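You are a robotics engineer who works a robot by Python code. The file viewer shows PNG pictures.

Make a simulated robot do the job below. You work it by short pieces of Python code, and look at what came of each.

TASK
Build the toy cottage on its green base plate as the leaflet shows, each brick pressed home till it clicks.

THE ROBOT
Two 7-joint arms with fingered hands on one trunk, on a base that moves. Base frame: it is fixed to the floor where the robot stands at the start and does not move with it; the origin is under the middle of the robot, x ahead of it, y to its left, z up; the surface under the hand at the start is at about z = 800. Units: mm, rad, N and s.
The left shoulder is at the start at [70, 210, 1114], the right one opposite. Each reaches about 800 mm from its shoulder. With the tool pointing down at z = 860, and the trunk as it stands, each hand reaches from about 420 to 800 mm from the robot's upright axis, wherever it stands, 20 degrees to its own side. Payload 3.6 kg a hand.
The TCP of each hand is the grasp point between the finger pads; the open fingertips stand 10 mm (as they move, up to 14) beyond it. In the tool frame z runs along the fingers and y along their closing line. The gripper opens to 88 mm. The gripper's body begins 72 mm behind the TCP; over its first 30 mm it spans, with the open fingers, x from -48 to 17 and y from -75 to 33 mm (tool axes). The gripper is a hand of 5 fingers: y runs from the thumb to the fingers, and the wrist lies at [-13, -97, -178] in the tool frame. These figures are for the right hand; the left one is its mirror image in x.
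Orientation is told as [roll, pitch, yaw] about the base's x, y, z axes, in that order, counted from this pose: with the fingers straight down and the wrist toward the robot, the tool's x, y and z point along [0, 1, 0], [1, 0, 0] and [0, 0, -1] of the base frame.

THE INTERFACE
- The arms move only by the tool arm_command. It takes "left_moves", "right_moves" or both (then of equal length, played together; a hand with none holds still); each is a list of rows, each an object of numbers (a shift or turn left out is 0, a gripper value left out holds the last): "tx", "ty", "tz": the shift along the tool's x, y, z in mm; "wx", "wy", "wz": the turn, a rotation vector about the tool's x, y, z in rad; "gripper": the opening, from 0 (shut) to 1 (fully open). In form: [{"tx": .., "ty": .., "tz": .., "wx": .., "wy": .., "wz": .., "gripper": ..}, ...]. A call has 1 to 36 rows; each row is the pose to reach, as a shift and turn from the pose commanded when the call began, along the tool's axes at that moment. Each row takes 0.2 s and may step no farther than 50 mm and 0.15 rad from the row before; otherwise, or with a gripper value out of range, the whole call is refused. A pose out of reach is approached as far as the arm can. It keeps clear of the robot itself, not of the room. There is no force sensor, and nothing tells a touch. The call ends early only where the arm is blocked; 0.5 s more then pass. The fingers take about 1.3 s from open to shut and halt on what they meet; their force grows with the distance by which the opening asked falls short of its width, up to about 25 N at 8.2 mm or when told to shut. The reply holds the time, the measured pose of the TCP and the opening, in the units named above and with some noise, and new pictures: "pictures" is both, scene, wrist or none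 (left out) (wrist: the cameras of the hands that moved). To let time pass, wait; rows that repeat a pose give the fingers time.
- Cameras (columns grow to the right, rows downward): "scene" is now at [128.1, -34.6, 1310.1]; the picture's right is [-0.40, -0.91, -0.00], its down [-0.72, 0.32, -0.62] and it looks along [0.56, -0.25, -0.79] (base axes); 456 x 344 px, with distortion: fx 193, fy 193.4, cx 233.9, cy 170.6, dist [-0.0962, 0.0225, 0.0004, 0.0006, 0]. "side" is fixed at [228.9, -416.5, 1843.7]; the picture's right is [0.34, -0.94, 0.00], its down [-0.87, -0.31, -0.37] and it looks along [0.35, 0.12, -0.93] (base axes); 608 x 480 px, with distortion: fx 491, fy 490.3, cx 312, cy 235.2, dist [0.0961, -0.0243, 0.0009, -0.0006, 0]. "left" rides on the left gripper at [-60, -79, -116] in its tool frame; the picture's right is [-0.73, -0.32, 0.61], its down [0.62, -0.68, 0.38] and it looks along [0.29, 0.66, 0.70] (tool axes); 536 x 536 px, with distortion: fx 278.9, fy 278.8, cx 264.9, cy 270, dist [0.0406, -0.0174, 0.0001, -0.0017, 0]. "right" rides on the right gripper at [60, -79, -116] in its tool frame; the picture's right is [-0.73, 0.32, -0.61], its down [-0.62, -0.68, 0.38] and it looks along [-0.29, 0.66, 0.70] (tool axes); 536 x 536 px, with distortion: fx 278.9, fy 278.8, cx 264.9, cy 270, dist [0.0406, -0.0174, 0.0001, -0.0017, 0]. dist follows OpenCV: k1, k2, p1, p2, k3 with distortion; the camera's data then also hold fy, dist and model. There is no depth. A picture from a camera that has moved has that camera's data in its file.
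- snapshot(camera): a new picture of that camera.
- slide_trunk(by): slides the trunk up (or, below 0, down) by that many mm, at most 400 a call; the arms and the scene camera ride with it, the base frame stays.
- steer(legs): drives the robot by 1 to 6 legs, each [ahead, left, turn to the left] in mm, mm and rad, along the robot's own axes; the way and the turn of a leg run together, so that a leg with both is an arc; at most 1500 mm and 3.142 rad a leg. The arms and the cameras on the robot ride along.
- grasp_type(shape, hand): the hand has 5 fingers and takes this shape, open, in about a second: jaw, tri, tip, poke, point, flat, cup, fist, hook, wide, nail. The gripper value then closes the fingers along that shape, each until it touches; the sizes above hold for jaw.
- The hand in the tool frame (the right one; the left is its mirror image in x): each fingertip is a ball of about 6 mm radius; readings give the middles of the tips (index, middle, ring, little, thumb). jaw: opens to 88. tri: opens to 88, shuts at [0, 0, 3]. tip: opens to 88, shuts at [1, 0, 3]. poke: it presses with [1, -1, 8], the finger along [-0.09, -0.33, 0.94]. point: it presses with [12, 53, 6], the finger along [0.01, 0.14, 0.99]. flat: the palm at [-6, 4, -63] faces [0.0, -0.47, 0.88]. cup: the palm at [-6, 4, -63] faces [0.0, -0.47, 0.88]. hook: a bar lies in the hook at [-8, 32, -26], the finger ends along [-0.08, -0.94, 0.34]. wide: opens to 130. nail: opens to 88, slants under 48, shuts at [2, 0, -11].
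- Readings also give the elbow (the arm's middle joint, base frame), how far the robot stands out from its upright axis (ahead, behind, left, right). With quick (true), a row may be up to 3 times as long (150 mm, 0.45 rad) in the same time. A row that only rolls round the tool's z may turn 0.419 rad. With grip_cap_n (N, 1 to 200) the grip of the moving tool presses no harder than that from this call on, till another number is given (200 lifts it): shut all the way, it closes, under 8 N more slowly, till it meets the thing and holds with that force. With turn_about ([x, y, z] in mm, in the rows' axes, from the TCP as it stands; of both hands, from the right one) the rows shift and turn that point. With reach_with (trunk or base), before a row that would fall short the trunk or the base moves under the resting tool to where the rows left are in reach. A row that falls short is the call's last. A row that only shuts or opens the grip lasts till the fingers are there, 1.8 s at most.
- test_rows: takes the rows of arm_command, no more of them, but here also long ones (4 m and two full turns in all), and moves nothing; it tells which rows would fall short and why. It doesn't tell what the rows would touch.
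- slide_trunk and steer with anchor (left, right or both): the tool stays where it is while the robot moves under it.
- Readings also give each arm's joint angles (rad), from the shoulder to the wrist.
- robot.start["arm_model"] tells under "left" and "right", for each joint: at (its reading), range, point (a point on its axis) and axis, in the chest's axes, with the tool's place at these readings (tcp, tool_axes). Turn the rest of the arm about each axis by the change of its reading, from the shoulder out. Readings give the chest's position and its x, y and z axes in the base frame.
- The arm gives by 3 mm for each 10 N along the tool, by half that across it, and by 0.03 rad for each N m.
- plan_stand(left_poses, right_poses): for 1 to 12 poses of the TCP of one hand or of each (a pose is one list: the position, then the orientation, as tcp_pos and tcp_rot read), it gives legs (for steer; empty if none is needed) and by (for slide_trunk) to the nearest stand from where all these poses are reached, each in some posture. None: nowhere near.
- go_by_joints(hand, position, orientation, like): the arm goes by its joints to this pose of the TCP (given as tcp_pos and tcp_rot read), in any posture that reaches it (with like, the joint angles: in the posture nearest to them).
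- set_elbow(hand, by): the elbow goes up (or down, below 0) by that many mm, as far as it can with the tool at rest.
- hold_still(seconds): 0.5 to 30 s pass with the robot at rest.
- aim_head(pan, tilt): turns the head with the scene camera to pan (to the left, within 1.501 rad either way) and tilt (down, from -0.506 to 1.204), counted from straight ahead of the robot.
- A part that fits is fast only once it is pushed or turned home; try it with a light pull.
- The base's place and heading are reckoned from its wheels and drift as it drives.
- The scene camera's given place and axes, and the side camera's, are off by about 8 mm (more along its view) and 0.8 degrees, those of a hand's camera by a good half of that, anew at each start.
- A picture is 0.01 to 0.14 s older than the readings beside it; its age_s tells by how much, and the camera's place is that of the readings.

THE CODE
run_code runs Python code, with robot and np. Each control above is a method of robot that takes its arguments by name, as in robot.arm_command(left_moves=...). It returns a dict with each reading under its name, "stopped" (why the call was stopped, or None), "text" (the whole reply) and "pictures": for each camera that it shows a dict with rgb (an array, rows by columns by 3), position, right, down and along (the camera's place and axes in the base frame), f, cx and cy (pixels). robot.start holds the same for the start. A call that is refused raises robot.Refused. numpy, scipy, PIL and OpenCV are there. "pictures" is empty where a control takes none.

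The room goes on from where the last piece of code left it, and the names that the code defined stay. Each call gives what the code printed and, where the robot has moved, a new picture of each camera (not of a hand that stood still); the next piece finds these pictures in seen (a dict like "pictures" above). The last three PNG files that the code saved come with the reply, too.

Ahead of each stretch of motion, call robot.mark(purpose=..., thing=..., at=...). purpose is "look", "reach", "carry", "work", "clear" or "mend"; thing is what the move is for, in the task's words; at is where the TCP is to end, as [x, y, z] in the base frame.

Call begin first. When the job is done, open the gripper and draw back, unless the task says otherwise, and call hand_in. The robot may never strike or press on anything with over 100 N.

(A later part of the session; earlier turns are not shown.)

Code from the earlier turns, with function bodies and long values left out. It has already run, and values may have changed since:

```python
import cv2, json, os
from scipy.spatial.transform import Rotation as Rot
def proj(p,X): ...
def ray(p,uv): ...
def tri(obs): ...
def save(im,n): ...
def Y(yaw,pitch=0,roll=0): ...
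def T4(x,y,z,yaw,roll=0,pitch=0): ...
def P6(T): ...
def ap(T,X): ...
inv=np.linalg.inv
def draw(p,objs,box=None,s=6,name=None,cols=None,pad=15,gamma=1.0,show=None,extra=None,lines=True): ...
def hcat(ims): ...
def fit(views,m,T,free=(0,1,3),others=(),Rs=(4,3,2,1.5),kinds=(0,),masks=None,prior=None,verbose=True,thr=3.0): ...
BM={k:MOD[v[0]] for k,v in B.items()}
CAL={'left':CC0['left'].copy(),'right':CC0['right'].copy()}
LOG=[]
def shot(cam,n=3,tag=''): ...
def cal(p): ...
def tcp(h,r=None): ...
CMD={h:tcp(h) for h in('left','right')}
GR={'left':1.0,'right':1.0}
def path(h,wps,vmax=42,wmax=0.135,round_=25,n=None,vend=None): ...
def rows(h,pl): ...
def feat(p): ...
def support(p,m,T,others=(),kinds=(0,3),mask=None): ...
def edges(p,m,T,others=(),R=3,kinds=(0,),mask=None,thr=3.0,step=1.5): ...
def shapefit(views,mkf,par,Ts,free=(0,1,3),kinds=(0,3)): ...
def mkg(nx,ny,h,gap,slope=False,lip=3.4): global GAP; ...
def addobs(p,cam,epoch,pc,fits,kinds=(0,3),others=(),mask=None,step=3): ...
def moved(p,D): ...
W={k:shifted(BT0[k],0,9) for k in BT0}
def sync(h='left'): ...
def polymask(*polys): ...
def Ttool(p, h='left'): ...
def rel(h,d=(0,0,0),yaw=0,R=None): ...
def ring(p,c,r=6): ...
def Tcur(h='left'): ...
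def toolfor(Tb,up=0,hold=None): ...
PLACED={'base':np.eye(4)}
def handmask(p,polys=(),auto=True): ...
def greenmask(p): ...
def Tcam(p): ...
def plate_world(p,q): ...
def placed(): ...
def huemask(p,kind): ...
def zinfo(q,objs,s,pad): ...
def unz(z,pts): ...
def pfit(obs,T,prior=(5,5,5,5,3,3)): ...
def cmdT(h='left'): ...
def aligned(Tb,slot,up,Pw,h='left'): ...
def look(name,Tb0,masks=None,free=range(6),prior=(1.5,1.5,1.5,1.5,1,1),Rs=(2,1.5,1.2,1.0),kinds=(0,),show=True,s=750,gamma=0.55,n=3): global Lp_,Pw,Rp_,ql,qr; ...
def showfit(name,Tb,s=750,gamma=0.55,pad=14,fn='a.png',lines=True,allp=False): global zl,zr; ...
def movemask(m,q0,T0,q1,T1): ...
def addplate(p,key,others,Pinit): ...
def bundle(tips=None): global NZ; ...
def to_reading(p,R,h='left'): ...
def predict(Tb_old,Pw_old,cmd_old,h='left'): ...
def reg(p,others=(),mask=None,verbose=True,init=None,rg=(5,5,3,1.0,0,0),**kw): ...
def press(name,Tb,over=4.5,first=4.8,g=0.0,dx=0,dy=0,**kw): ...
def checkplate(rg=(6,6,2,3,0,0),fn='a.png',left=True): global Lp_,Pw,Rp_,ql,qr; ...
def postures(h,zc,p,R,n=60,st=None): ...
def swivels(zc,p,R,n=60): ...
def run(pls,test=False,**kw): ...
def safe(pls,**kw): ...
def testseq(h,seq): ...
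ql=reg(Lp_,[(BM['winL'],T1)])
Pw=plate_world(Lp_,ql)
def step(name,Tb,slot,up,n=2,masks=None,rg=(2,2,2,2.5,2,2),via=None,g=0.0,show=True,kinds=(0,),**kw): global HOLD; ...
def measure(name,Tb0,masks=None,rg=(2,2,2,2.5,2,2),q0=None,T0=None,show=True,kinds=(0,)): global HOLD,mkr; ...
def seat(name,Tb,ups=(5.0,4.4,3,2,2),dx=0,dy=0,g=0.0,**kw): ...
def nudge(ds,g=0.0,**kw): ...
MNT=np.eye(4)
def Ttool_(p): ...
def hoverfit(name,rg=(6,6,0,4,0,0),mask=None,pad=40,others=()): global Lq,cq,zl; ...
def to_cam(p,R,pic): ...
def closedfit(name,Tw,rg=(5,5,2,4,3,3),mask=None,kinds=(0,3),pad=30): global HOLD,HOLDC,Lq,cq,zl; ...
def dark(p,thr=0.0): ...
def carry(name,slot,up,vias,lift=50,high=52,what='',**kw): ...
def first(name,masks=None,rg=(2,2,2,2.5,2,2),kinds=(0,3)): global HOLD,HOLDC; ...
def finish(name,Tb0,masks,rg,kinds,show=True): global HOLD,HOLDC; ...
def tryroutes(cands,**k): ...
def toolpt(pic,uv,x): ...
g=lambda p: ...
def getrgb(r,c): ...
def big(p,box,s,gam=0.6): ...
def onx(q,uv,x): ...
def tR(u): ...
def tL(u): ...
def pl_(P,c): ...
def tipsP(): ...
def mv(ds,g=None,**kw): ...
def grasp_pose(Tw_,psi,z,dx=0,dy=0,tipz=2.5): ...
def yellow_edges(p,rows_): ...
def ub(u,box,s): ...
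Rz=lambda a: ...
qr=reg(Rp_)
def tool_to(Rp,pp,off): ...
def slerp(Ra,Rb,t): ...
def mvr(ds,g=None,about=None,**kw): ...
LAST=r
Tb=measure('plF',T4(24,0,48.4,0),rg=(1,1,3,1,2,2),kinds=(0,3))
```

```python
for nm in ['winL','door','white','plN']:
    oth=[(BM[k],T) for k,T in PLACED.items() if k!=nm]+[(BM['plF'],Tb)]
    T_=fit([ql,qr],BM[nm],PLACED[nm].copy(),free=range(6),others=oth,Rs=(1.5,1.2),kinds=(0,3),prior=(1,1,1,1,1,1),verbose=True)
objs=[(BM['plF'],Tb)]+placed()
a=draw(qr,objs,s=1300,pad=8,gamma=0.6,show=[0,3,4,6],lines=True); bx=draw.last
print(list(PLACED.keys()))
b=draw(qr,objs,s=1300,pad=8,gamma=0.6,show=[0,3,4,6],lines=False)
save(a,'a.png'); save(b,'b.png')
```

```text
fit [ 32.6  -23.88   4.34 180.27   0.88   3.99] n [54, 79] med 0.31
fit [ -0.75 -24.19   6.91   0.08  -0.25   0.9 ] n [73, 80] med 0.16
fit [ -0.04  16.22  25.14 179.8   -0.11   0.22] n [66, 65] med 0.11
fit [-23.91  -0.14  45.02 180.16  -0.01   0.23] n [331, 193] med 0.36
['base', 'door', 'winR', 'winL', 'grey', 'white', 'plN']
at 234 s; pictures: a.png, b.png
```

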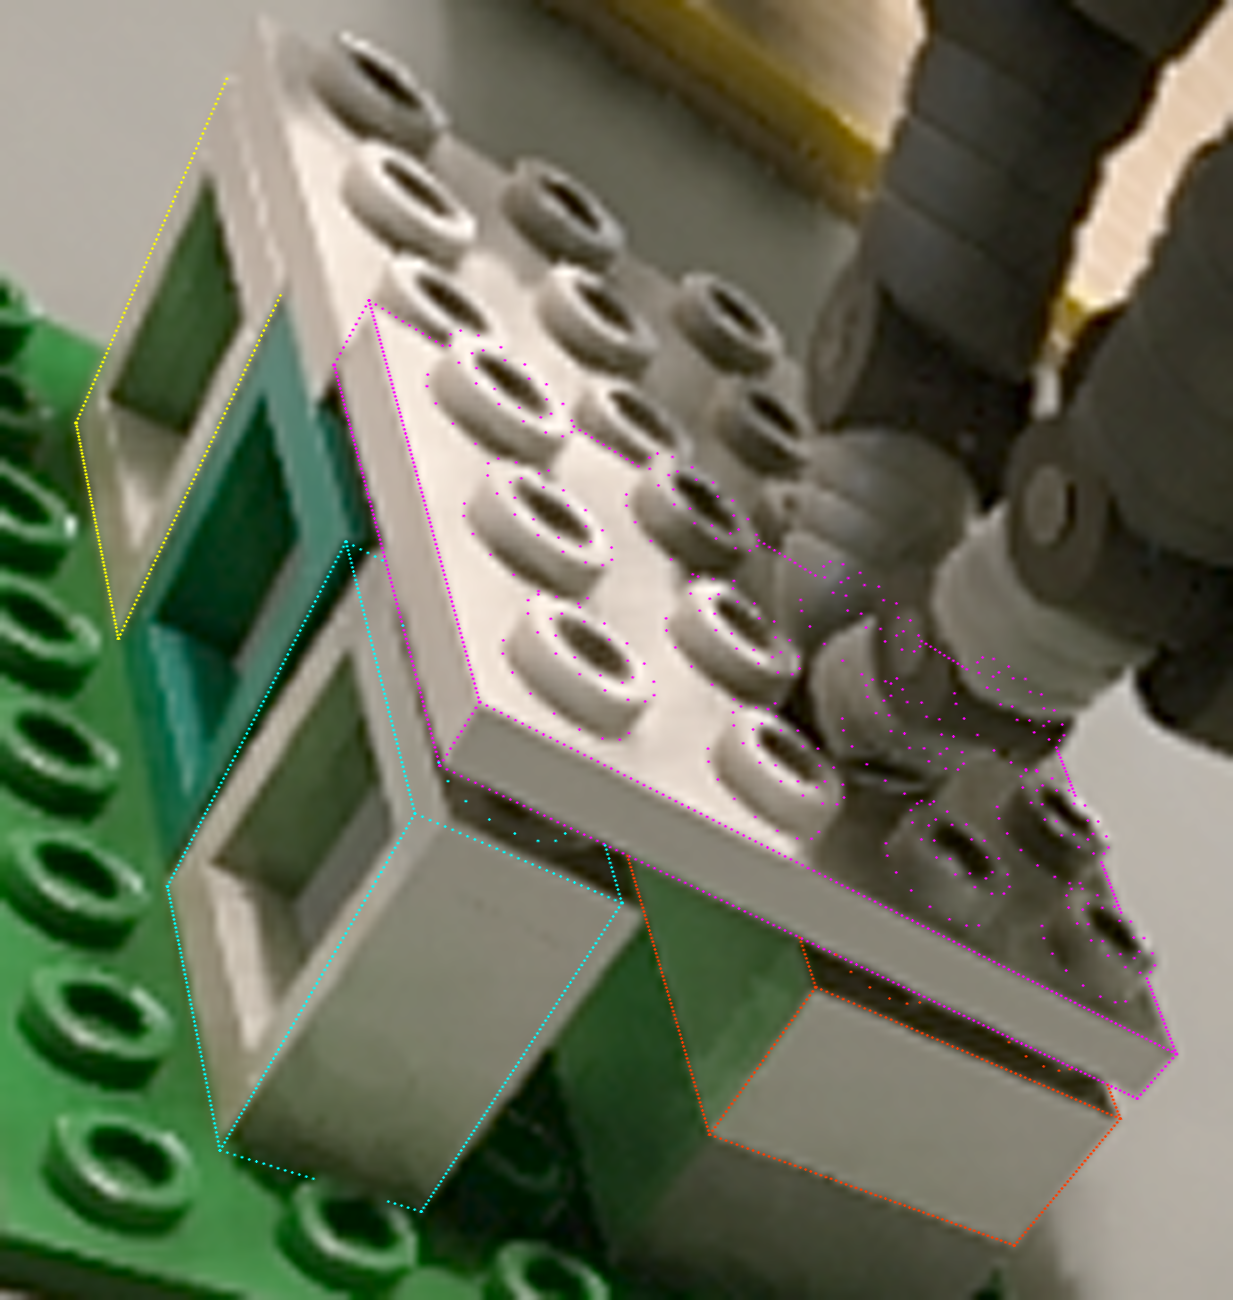

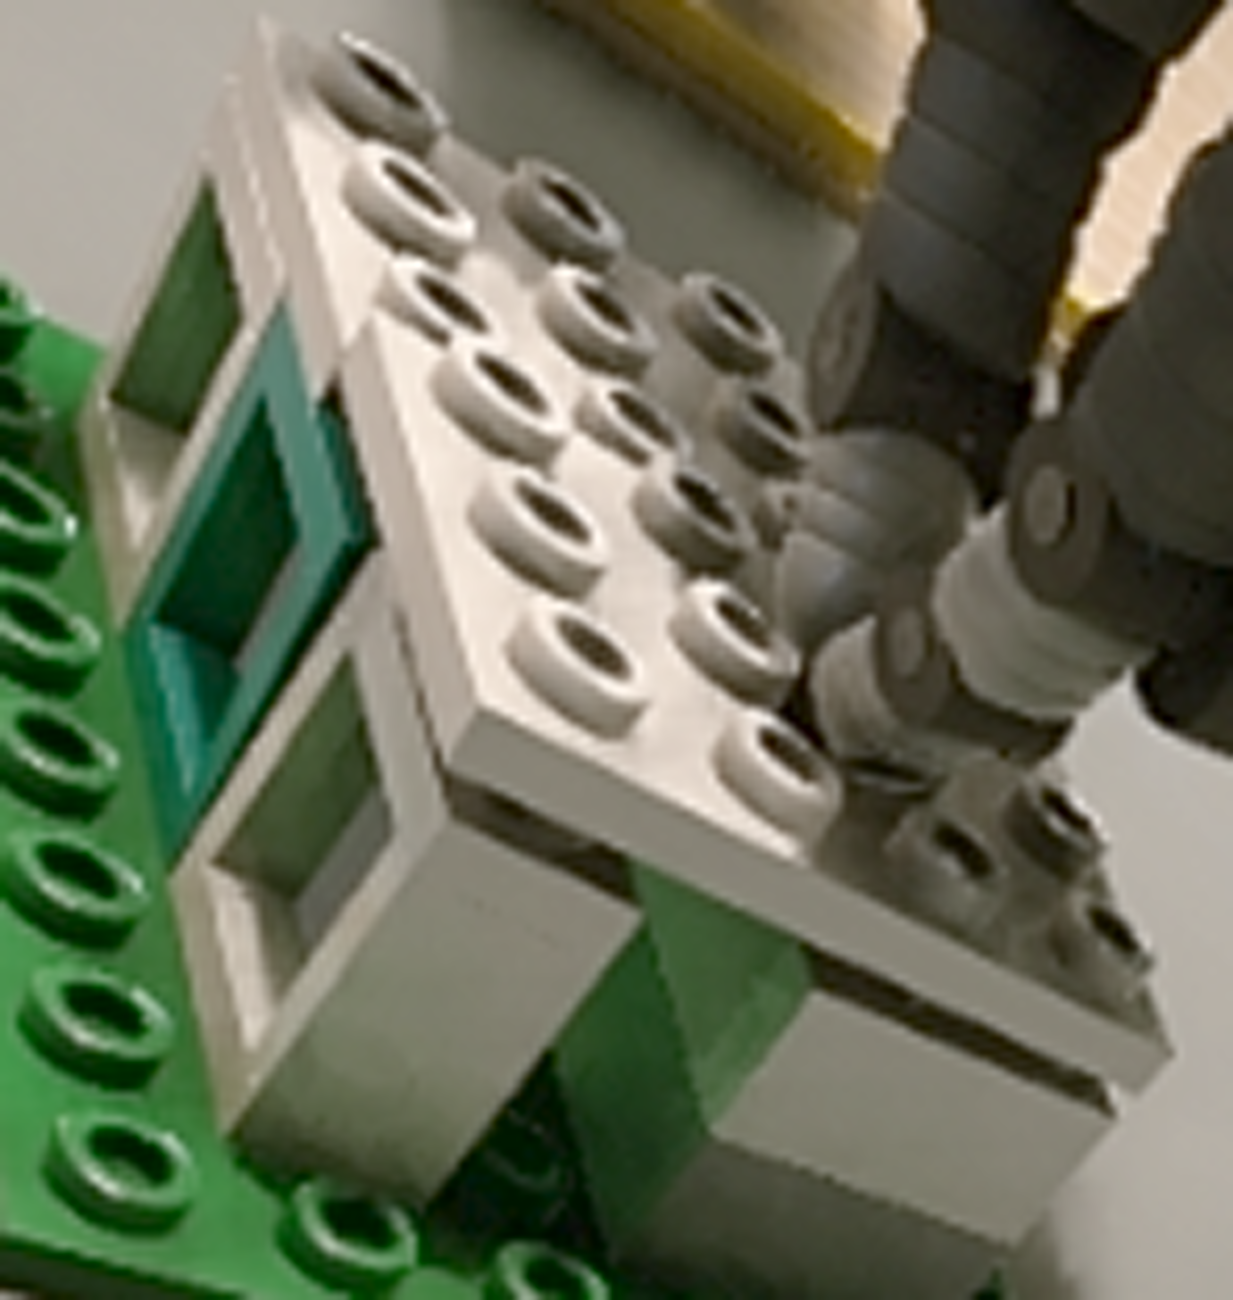

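```python
rs=[(i,p) for i,p in enumerate(LOG) if p['cam']=='right']
print(len(rs),[i for i,_ in rs][-40:])
ims=[]
for i,p in [rs[-22],rs[-16],rs[-12],rs[-9],rs[-7],rs[-5],rs[-3],rs[-1]]:
    q=reg(p,[],verbose=False)
    objs=[(BM['winL'],PLACED['winL'])]
    im=draw(q,objs,s=520,pad=12,gamma=0.6)
    cv2.putText(im,str(i),(5,25),0,0.8,(255,0,0),2)
    ims.append(im)
save(hcat(ims[:4]),'a.png'); save(hcat(ims[4:]),'b.png')
```

```text
71 [68, 72, 74, 82, 84, 86, 88, 90, 92, 94, 96, 98, 99, 103, 105, 107, 109, 111, 112, 141, 143, 145, 147, 149, 150, 158, 160, 162, 164, 166, 168, 170, 172, 174, 176, 178, 180, 182, 184, 186]
at 234 s; pictures: a.png, b.png
```

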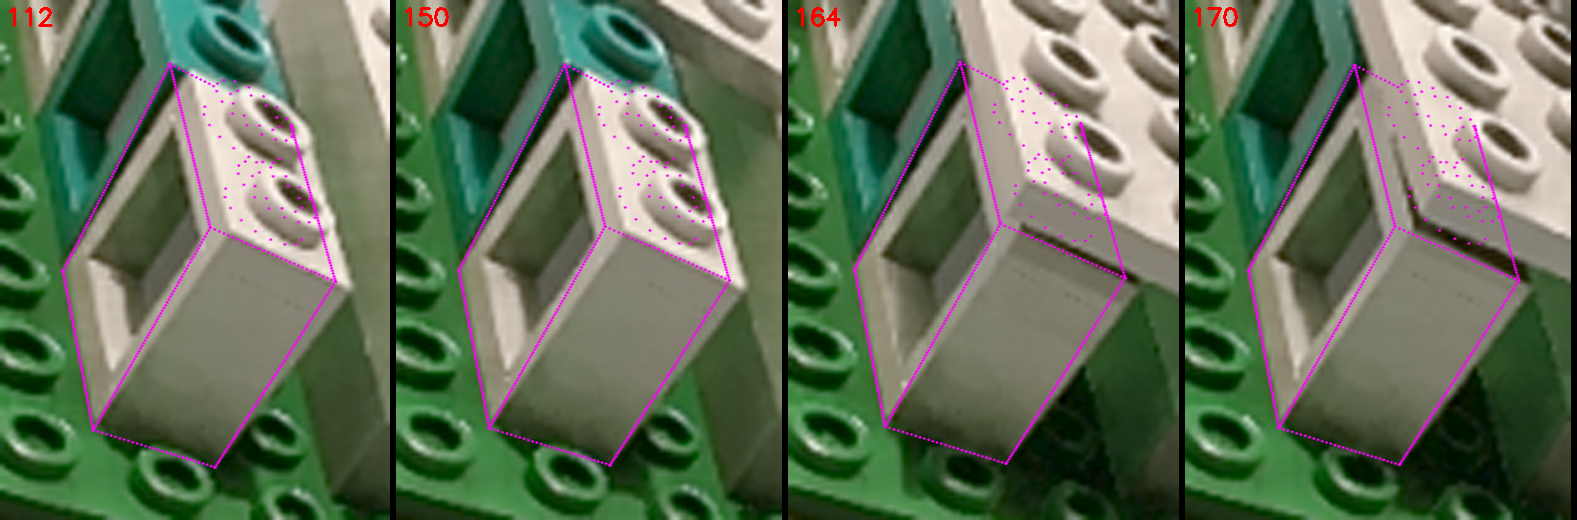

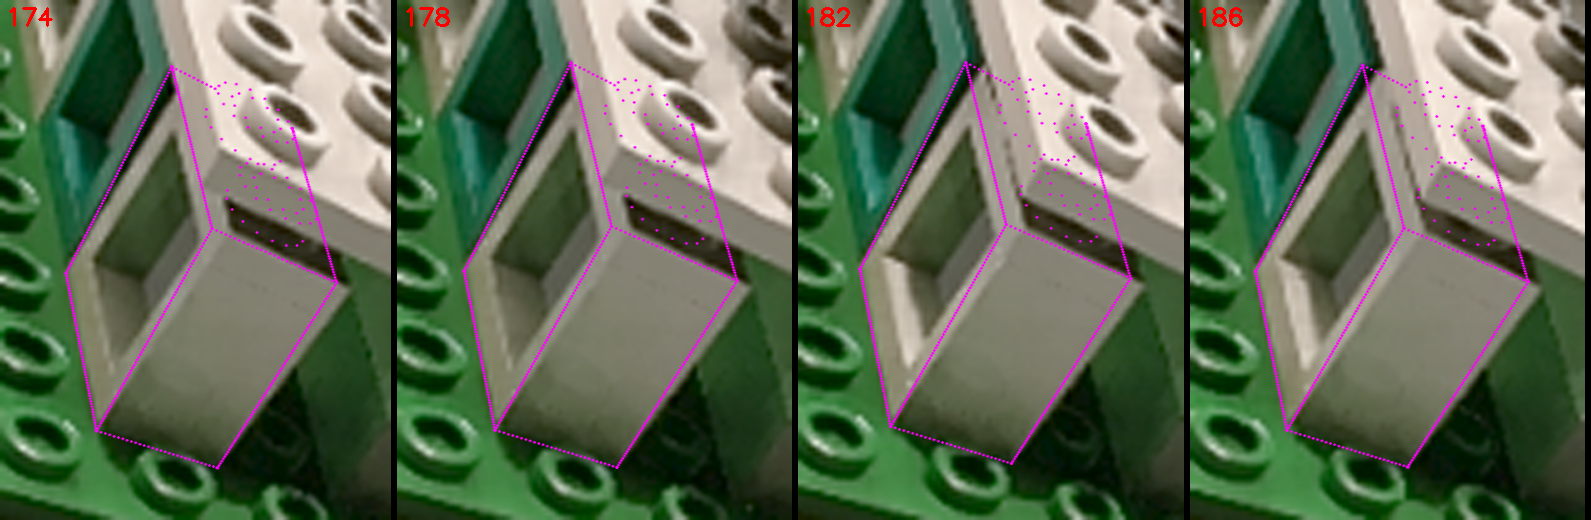

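```python
ims=[]
sel=[x for x in rs if x[0]<=112]
print([i for i,_ in sel])
pick=sel[-30::3]
for i,p in pick:
    try:
        q=reg(p,[],verbose=False)
        objs=[(BM['winL'],PLACED['winL'])]
        im=draw(q,objs,s=420,pad=12,gamma=0.6)
        cv2.putText(im,str(i),(5,25),0,0.8,(255,0,0),2)
        ims.append(im)
    except Exception as e: print(i,e)
save(hcat(ims[:5]),'a.png'); save(hcat(ims[5:]),'b.png')
print([(i,p['tag']) for i,p in enumerate(LOG) if p['tag']])
```

```text
[2, 6, 9, 10, 12, 14, 16, 18, 19, 21, 24, 27, 29, 31, 33, 35, 37, 39, 40, 43, 45, 50, 52, 54, 56, 58, 60, 62, 64, 65, 66, 68, 72, 74, 82, 84, 86, 88, 90, 92, 94, 96, 98, 99, 103, 105, 107, 109, 111, 112]
[(0, 'after drive'), (1, 'door hover'), (2, 'obs'), (4, 'door open'), (5, 'door closed'), (11, 'door over'), (22, 'winR hover'), (23, 'winR closed'), (47, 'winL hover'), (48, 'winL closed'), (69, 'grey hover'), (70, 'grey closed'), (76, 'grey hover'), (77, 'grey hover'), (78, 'grey closed'), (79, 'grey closed'), (80, 'grey closed'), (100, 'white hover'), (101, 'white closed'), (113, 'plN hover'), (114, 'plN closed'), (115, 'plN closed'), (116, 'plN closed'), (117, 'plN hover'), (118, 'plN hover'), (119, 'plN closed'), (120, 'plN closed'), (121, 'plN closed'), (122, 'plN hover'), (123, 'plN closed'), (124, 'plN lifted'), (125, 'plN hover'), (126, 'nail check'), (127, 'plN hover'), (128, 'plN closed'), (129, 'plN closed'), (130, 'plN lifted'), (131, 'plN lifted'), (132, 'plN lean'), (133, 'plN hover'), (134, 'plN closed'), (135, 'plN lifted'), (136, 'plN mid'), (137, 'plN lean'), (138, 'plN closed'), (139, 'plN lifted'), (151, 'plF hover'), (152, 'plF hover'), (153, 'plF closed'), (154, 'plF lifted'), (155, 'plF hang'), (156, 'plF hang')]
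at 234 s; pictures: a.png, b.png
```

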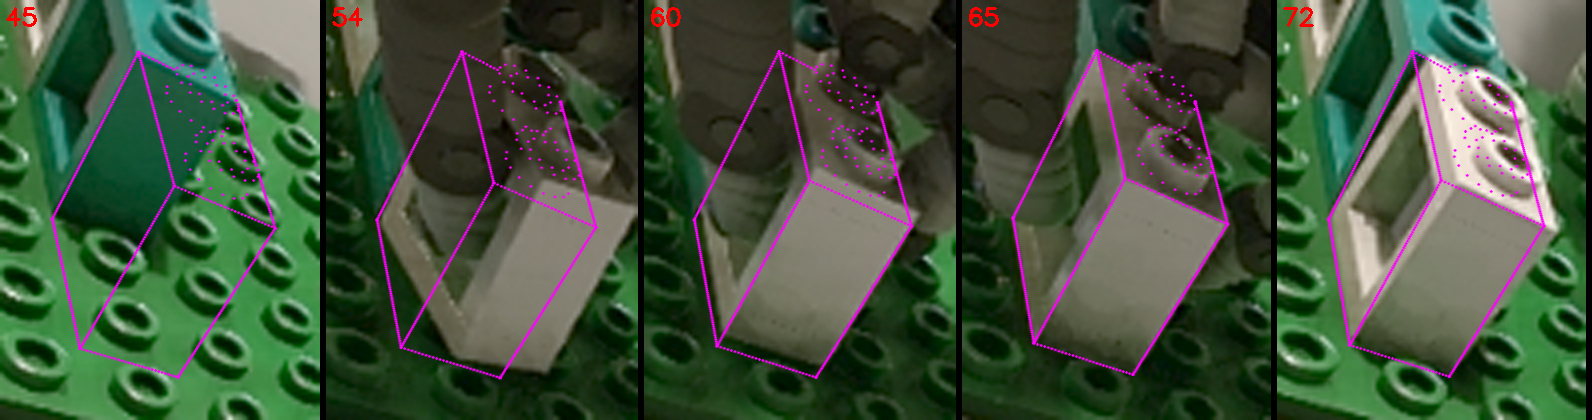

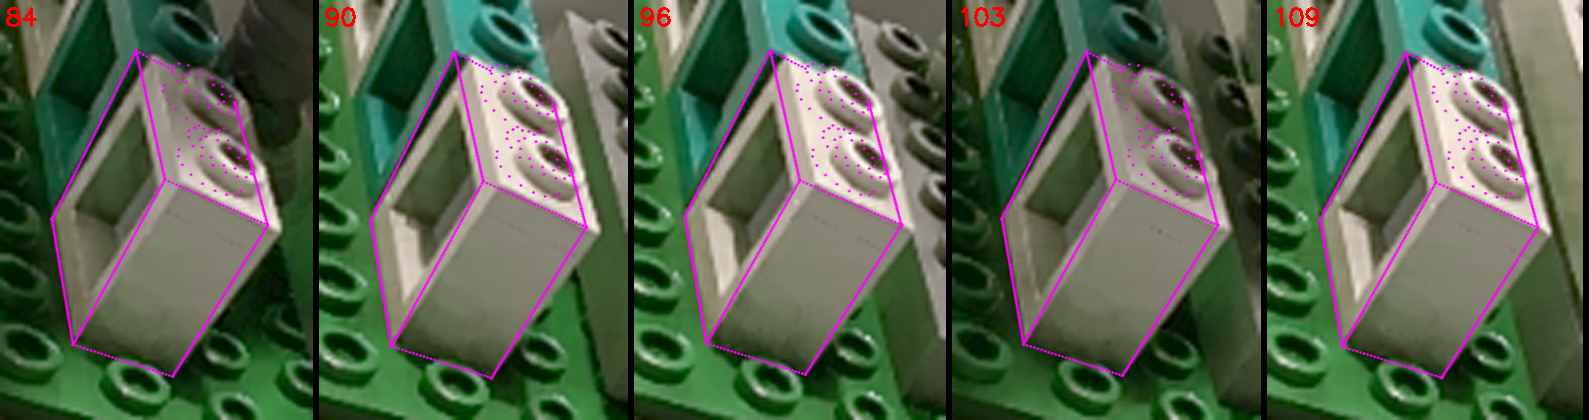

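```python
def Rx_(a):
    T=np.eye(4); T[:3,:3]=Rot.from_euler('x',a,degrees=True).as_matrix(); return T
piv=T4(32,-16.2,6.4,0)
Tw0=piv@Rx_(-3.3)@inv(piv)@PLACED['winL']
q150=reg(LOG[150],[],verbose=False)
oth=[(BM[k],T) for k,T in PLACED.items() if k!='winL']
Twin=fit([q150],BM['winL'],Tw0.copy(),free=[1,2,4],others=oth,Rs=(1.5,1.2),kinds=(0,3),prior=(1,1,1,1,1,1),verbose=True)
print(ap(Twin,BM['winL']['V']).round(1))
im=draw(q150,[(BM['winL'],Twin)],s=1000,pad=10,gamma=0.6); bx=draw.last; save(im,'a.png'); print(bx)
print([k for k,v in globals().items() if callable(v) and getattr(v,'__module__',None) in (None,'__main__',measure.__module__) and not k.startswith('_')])
print({k:v for k,v in LAST.items() if k.startswith('right')})
```

```text
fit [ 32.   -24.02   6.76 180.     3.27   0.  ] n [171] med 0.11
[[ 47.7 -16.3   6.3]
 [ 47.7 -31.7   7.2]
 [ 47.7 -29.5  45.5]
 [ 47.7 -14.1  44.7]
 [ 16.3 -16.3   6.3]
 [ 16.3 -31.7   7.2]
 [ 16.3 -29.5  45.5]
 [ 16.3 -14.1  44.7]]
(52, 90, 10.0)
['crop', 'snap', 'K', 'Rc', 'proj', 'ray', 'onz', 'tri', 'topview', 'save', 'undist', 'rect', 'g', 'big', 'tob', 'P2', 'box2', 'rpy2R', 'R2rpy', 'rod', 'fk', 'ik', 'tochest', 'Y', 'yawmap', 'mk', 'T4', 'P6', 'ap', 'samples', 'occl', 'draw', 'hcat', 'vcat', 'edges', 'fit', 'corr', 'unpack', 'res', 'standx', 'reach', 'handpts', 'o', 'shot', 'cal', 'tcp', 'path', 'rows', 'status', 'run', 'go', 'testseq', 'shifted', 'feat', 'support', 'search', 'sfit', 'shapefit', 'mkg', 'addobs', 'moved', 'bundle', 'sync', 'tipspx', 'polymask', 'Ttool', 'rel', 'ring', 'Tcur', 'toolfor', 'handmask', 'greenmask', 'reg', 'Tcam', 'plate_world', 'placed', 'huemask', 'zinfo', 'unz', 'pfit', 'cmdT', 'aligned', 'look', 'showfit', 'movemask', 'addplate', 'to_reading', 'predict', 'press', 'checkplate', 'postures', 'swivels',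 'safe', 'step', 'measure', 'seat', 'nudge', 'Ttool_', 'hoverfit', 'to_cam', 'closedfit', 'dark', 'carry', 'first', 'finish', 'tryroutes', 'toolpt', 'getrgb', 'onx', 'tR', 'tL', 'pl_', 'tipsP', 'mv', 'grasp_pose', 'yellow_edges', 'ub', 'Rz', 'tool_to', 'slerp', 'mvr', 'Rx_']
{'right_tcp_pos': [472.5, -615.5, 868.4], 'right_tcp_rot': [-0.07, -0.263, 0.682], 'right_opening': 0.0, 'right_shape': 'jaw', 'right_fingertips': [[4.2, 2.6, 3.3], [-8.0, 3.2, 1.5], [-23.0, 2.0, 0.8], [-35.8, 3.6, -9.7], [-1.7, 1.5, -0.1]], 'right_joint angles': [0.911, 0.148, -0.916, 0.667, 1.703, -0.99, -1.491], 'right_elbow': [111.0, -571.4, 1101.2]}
at 234 s; pictures: a.png
```

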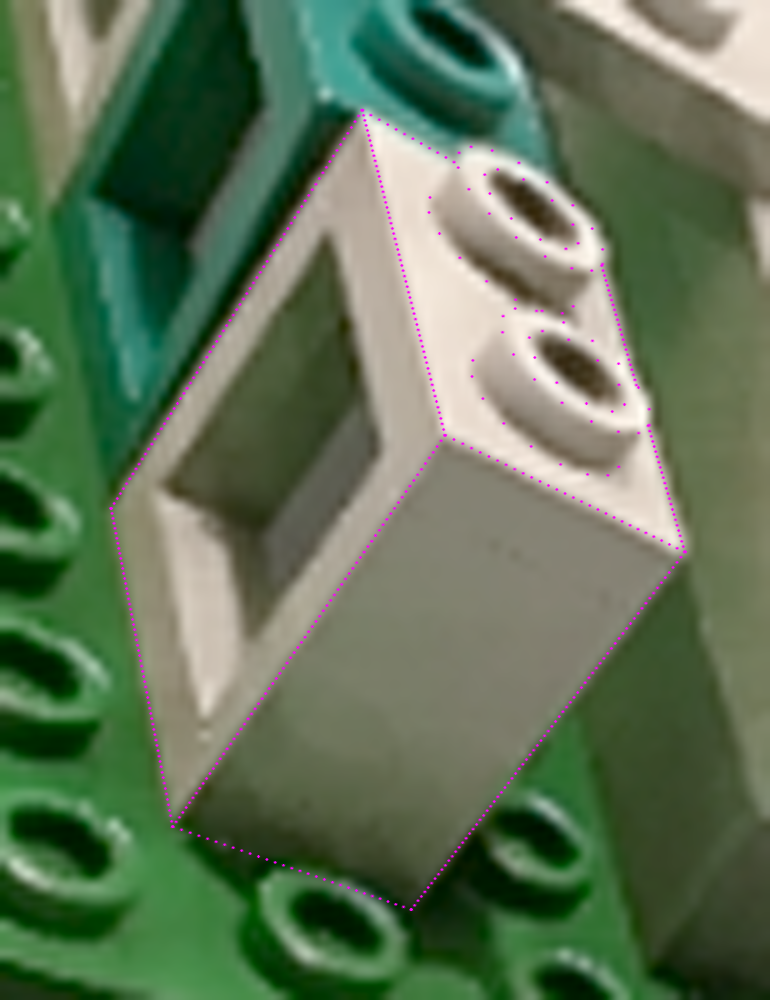

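```python
x0,y0,s=bx
Ti=inv(Twin)
for uv in [(158,487),(205,722),(328,228),(383,447)]:
    px=(uv[0]/s+x0-.5,uv[1]/s+y0-.5)
    d=ray(q150,px); 
    d=np.array(d).reshape(-1)[-3:]
    o_=ap(Ti,q150['position']); dd=Ti[:3,:3]@d; t=(7.7-o_[1])/dd[1]
    print(uv,(o_+t*dd).round(1))
```

```text
(158, 487) [11.6  7.7  6.3]
(205, 722) [-11.4   7.7   6.3]
(328, 228) [11.1  7.7 31.9]
(383, 447) [-10.4   7.7  32.1]
at 234 s; pictures: none, as the robot has not moved
```

```python
robot.mark(purpose='mend',thing='right-hand window (leans back)',at=[400,-470,835])
r=robot.grasp_type(shape='point',hand='right'); LAST=r; GR['right']=1.0
print({k:v for k,v in r.items() if k.startswith('right')})
a=shot('left'); b=shot('right'); c=shot('side'); d=shot('scene')
save(hcat([big(a,(60,0,330,270),3),big(b,(150,130,420,400),3)]),'a.png')
save(hcat([big(c,(300,250,560,430),3),big(d,(240,160,420,280),4.5)]),'b.png')
```

```text
{'right_tcp_pos': [472.7, -615.5, 868.4], 'right_tcp_rot': [-0.071, -0.263, 0.682], 'right_opening': 0.0, 'right_shape': 'point', 'right_fingertips': [[11.4, 56.6, -2.2], [-7.6, -5.9, -45.8], [-20.7, -9.4, -47.6], [-32.0, -9.2, -51.7], [16.5, 28.3, -23.1]], 'right_joint angles': [0.911, 0.148, -0.916, 0.667, 1.703, -0.99, -1.491], 'right_elbow': [111.0, -571.4, 1101.2]}
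at 236 s; pictures: scene, side, a.png, b.png
```

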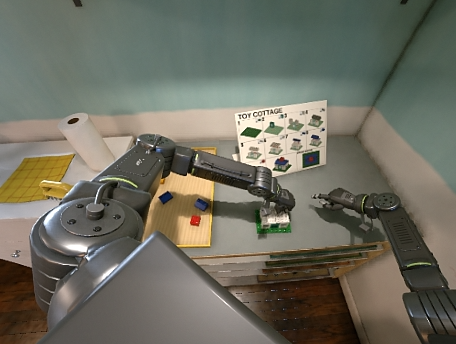

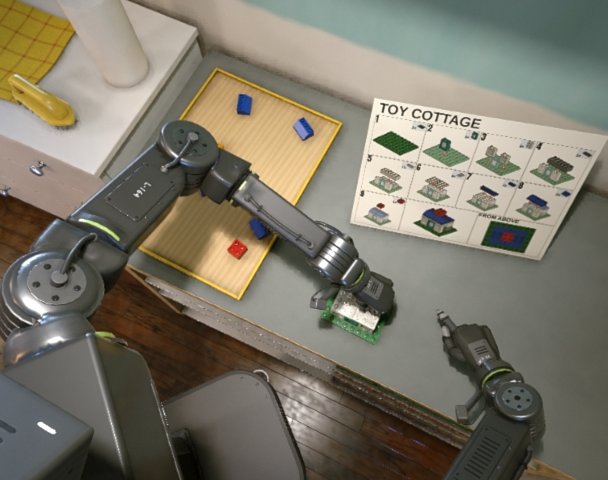

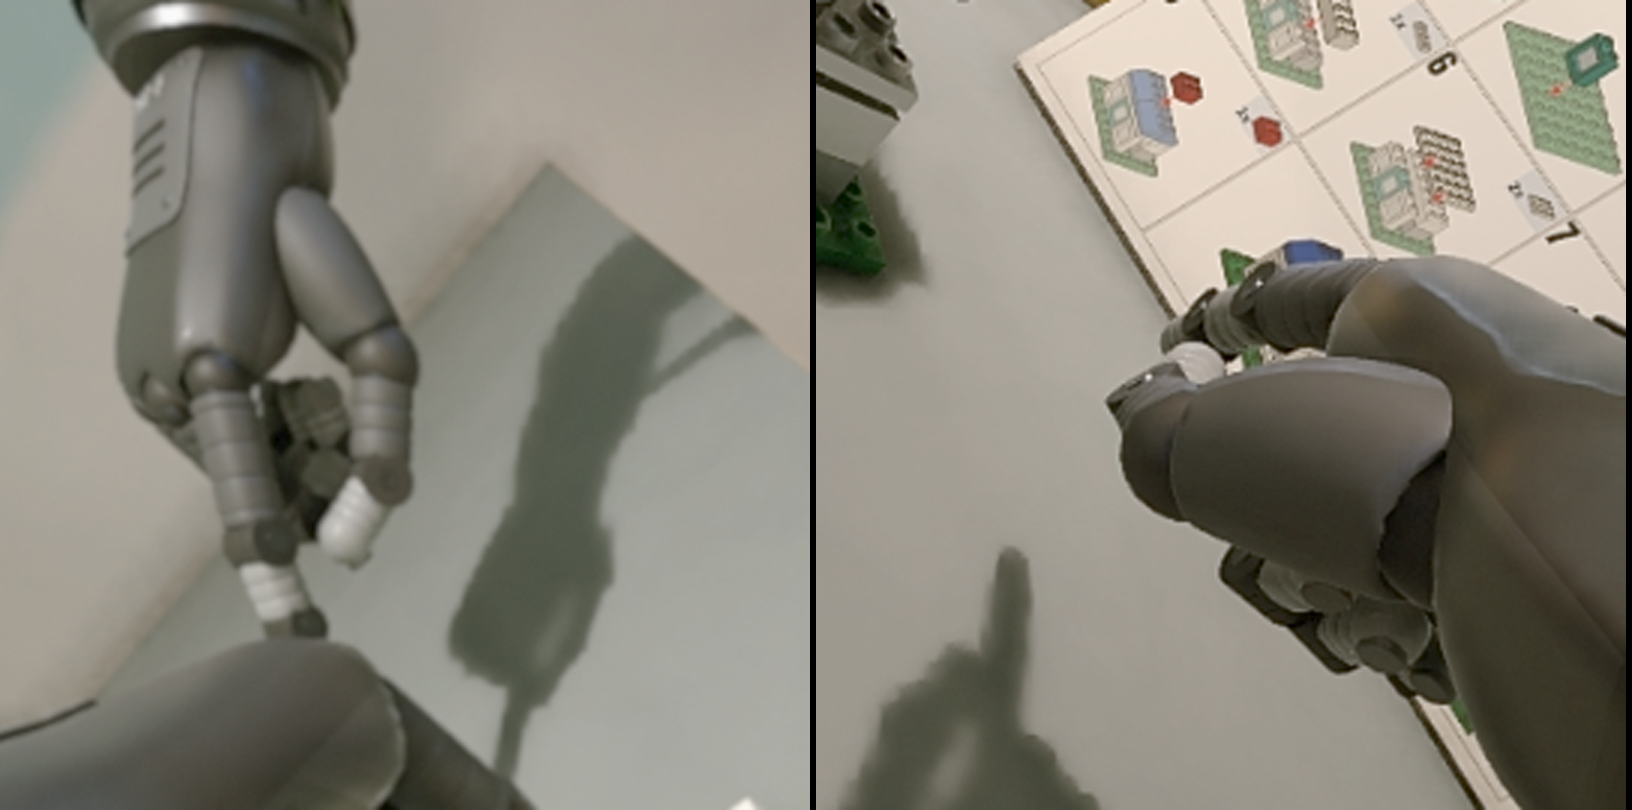

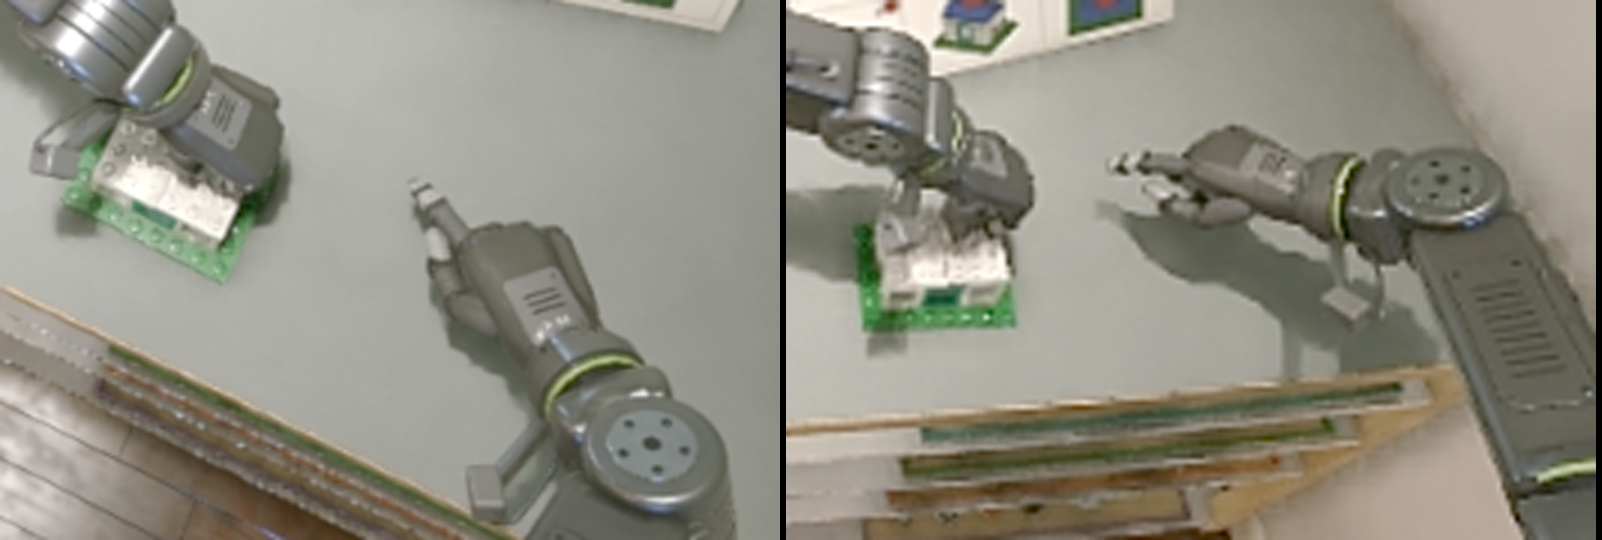

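```python
print(CMD['right'][0],tcp('right')[0]); RPARK=(CMD['right'][0].copy(),CMD['right'][1].copy())
Wb=W['base']
itip=np.array([11.4,55.5,-1.0])
# right tool pose in house frame by its own camera
pr=shot('right'); q=reg(pr,[(BM['plF'],Tb)])
Tr=np.eye(4); Tr[:3,3],Tr[:3,:3]=tcp('right')
print('by FK',P6(inv(Wb)@Tr).round(1), ap(inv(Wb)@Tr,itip).round(1))
print('by cam',ap(Tcam(q)@inv(Tcam(pr))@Tr,itip).round(1),'by cal cam',ap(Tcam(q)@inv(Tcam(cal(pr)))@Tr,itip).round(1))
print(CAL)
def rpose(tip_h,yaw,pitch,roll=0):
    R=Y(yaw,pitch,roll); return ap(Wb,tip_h)-R@itip,R
for yaw in (0,10,20,30):
    wps=[(*rpose([110,-58,52],(yaw+39)/2,-20),1.0),(*rpose([45,-56,38],yaw,-25),1.0),(*rpose([32,-46,34],yaw,-25),1.0),(*rpose([32,-30,20],yaw,-25),1.0),(*rpose([32,-30,10],yaw,-25),1.0)]
    pl=path('right',wps)
    r=robot.test_rows(right_moves=rows('right',pl)); print(yaw,len(pl),r['text'][:300])
```

```text
[ 472.3 -616.6  869.1] [ 472.7 -615.5  868.4]
reg right [ 0.02 -0.02 -0.02  0.01  0.    0.  ] n 1261 med 0.22
by FK [ 193.7   19.    72.1 -135.2  164.9    3.9] [147.3  48.   86.7]
by cam [151.8  43.1  91.1] by cal cam [148.3  48.3  87.1]
{'left': array([ 0.53288804, -1.24086327,  0.79801695, -0.07295258, -0.1460056 ,  0.49723723]), 'right': array([ 0.7803029 ,  1.39044497, -7.21801602, -0.24730037, -0.10760238, -0.13909732])}
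0 9 every row is in reach
right fingertips at the last pose, as now bent (base frame): [[445.0, -447.0, 807.0], [369.0, -467.0, 821.0], [365.0, -480.0, 821.0], [364.0, -491.0, 824.0], [409.0, -443.0, 814.0]]
10 8 every row is in reach
right fingertips at the last pose, as now bent (base frame): [[445.0, -447.0, 807.0], [373.0, -480.0, 821.0], [372.0, -493.0, 821.0], [373.0, -504.0, 824.0], [409.0, -449.0, 814.0]]
20 8 every row is in reach
right fingertips at the last pose, as now bent (base frame): [[444.0, -447.0, 807.0], [380.0, -492.0, 821.0], [381.0, -505.0, 821.0], [384.0, -516.0, 824.0], [410.0, -455.0, 814.0]]
30 8 every row is in reach
right fingertips at the last pose, as now bent (base frame): [[444.0, -447.0, 807.0], [389.0, -502.0, 821.0], [392.0, -515.0, 821.0], [396.0, -525.0, 824.0], [412.0, -461.0, 814.0]]
at 236 s; pictures: scene, side
```

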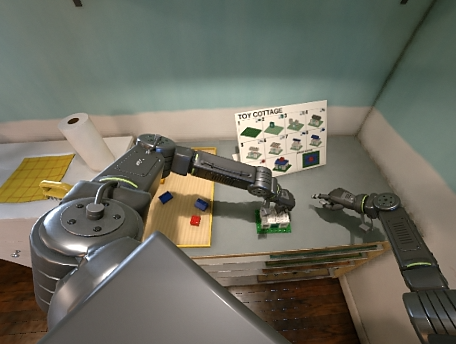

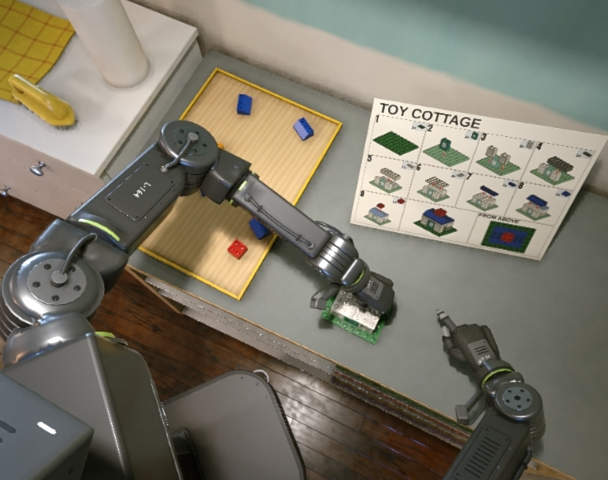

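```python
robot.mark(purpose='mend',thing='right-hand window (leans back)',at=rpose([33,-50,37],10,-25)[0].round(0).tolist())
wps=[(*rpose([115,-42,64],25,-20,-2),1.0),(*rpose([52,-58,43],12,-25),1.0),(*rpose([33,-50,37],10,-25),1.0)]
plr=path('right',wps,vmax=36)
p0,R0_=CMD['left']; up=np.array([0,0,1.])
pll=[(p0+up*4,R0_,GR['left']),(p0+up*9-Pw[:3,1]*1.0,R0_,GR['left']),(p0+up*11-Pw[:3,1]*1.0,R0_,GR['left'])]
plr=[(*CMD['right'],1.0)]+plr
ok=safe({'left':pll,'right':plr})
a=shot('left'); b=shot('right')
save(hcat([big(a,(250,200,536,486),3),big(b,(100,60,386,346),3)]),'a.png')
print({k:v for k,v in LAST.items() if k.startswith('right')})
```

```text
9 rows: every row is in reach
left fingertips at the last pose, as now bent (base frame): [[474.0, -450.0, 869.0], [482.0, -442.0, 916.0], [496.0, -441.0, 923.0], [505.0, -440.0, 928.0], [475.0, -439.0, 870.0]]
right fingertips at the last pose, as now bent (base frame): [[424.0, -446.0, 834.0], [353.0, -478.0, 848.0], [352.0, -492.0, 848.0], [353.0, -503.0, 851.0], [389.0, -448.0, 841.0]]
left at [ 474.8 -445.7  872.5] rpy [  0.17   0.29 -92.93] err [ 1.6 -1.4 -2.3] [ 0.11 -0.05  0.29] open 6.0 q [ 0.99  0.82 -1.54  1.77  0.9  -0.65  0.3 ] chest z 1275.8 t 238.5
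right at [ 377.6 -467.4  809.5] rpy [  0.06 -25.04   9.91] err [1.5 0.3 0.6] [ 0.06 -0.03 -0.06] open 80.8 q [ 0.17  0.39 -0.84  1.62  0.79 -0.4  -0.46] chest z 1275.8 t 238.5
{'right_tcp_pos': [377.6, -467.4, 809.5], 'right_tcp_rot': [0.001, -0.437, 0.173], 'right_opening': 80.8, 'right_shape': 'point', 'right_fingertips': [[10.7, 53.3, -0.7], [-7.9, -6.1, -48.1], [-21.2, -8.1, -51.4], [-31.2, -7.9, -56.4], [14.9, 26.5, -23.4]], 'right_joint angles': [0.171, 0.386, -0.836, 1.616, 0.792, -0.403, -0.459], 'right_elbow': [-66.9, -496.3, 992.1], "right joints allow a turn about the tool's z of": [0.698, -4.538]}
at 238 s; pictures: scene, right, left, side, a.png
```

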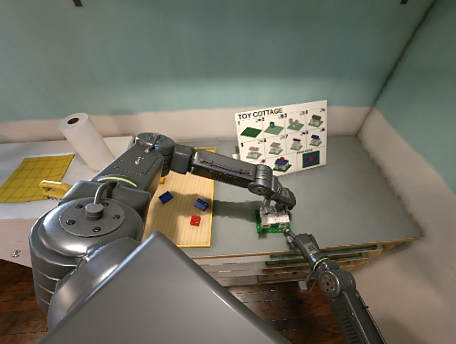

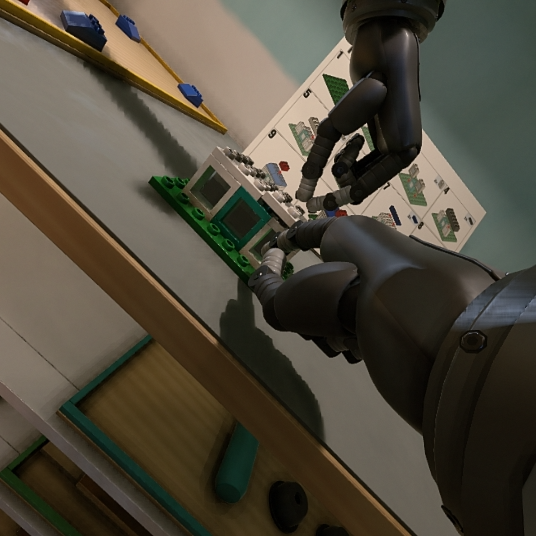

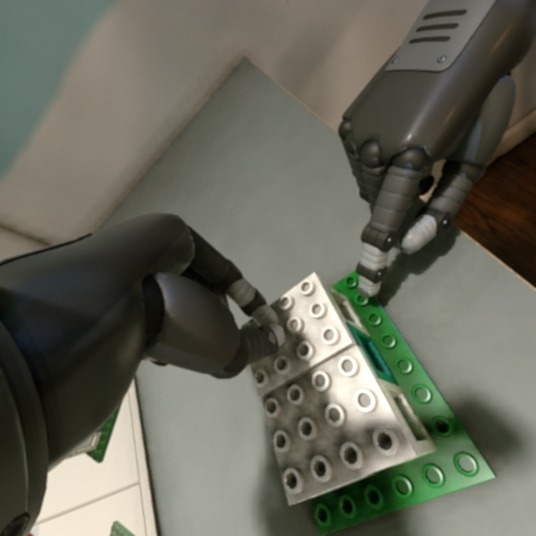

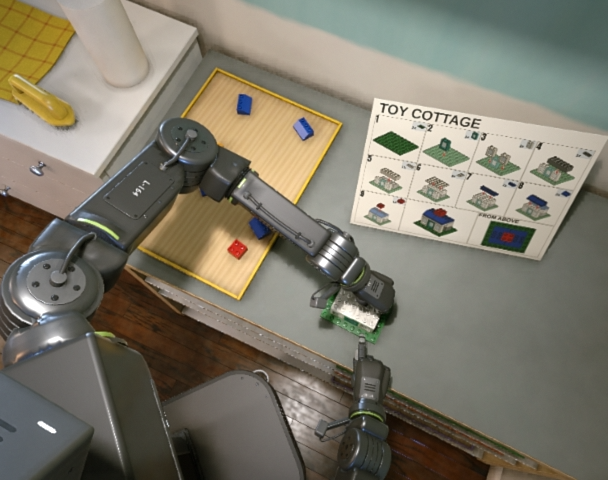

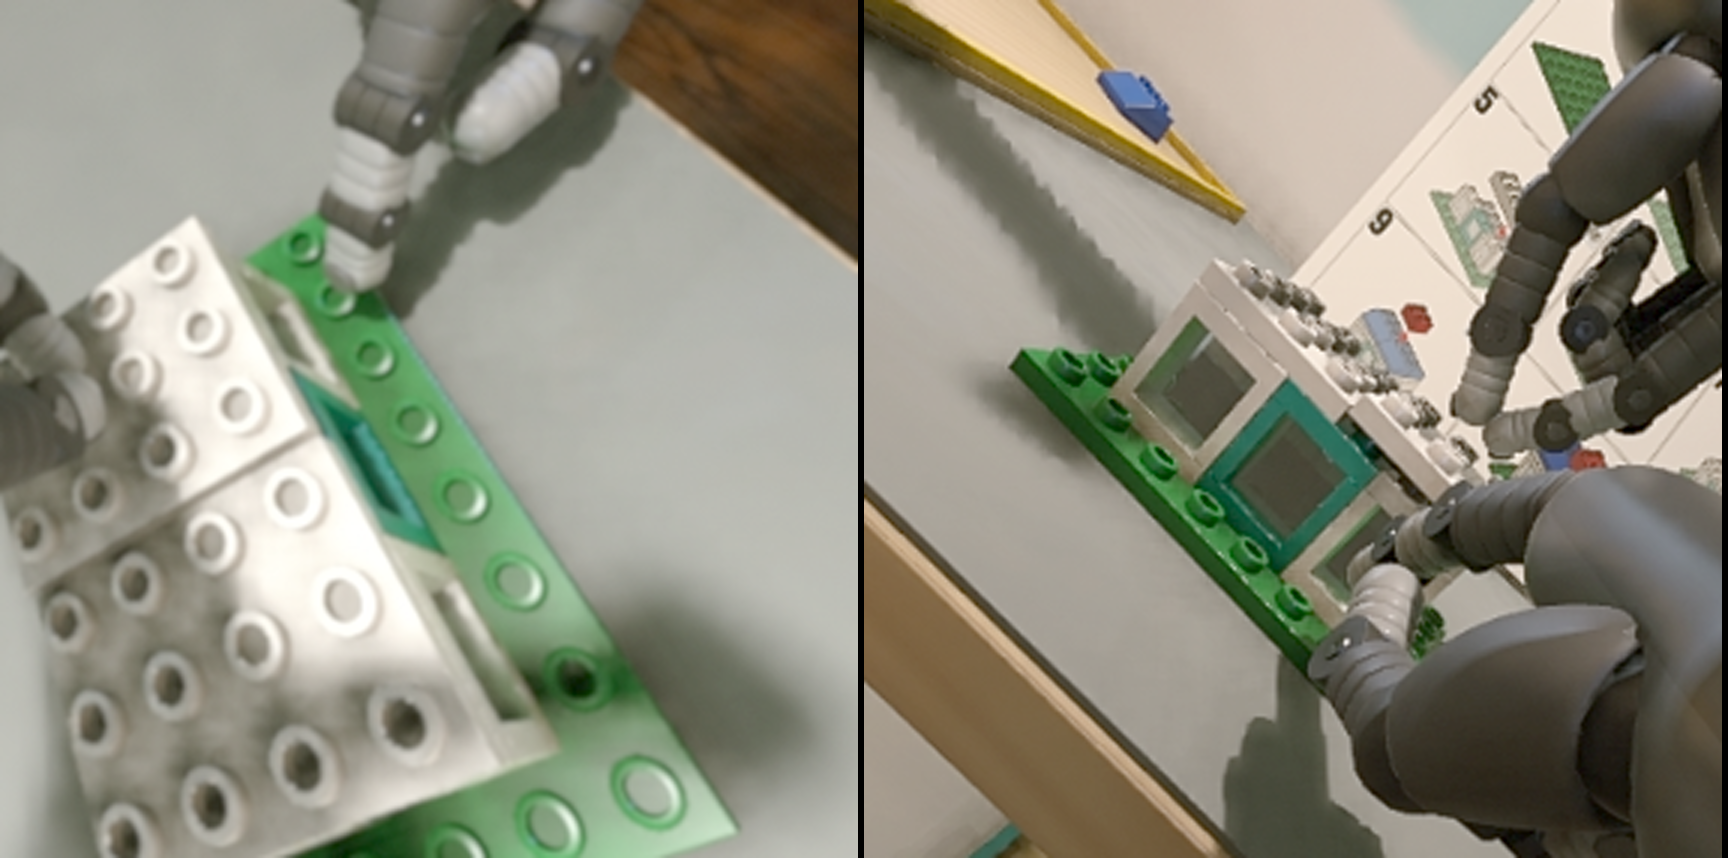

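```python
qa=reg(a,[(BM['plF'],Tb)]); qb=reg(b,[(BM['plF'],Tb)],rg=(6,6,5,1.5,1,1))
print(P6(plate_world(a,qa)).round(1),P6(plate_world(b,qb)).round(1))
X,e=tri([(qa,np.array([368.0,288.0])),(qb,np.array([268.3,249.7]))]); print(X.round(1),e)
Tr=np.eye(4); Tr[:3,3],Tr[:3,:3]=tcp('right')
print('FK',ap(inv(Wb)@Tr,[11,53.5,0]).round(1),'cam',ap(Tcam(qb)@inv(Tcam(cal(b)))@Tr,[11,53.5,0]).round(1))
objs=[(BM['plF'],Tb)]+[(BM[k],T if k!='winL' else Twin) for k,T in PLACED.items()]
i1=draw(qa,objs,box=(310,240,420,350),s=7,gamma=0.6,extra=proj(qa,X[None]),show=[0,1,2,4])
i2=draw(qb,objs,box=(210,190,320,300),s=7,gamma=0.6,extra=proj(qb,X[None]),show=[0,1,2,4])
save(hcat([i1,i2]),'a.png')
```

```text
reg left [ 0.34 -0.12  0.02  0.04  0.1  -0.06] n 970 med 0.36
reg right [ 0.92  0.58  0.66 -0.17  0.28 -0.01] n 944 med 0.3
[ 476.6 -421.1  798.1  -96.7   -0.    -0.1] [ 477.9 -420.7  797.7  -96.9    0.6   -0.3]
[ 32.3 -50.   32. ] [array([0.2, 0.2]), array([0.2, 0.1])]
FK [ 33.4 -49.8  35.9] cam [ 34.  -50.3  34.9]
at 238 s; pictures: a.png
```

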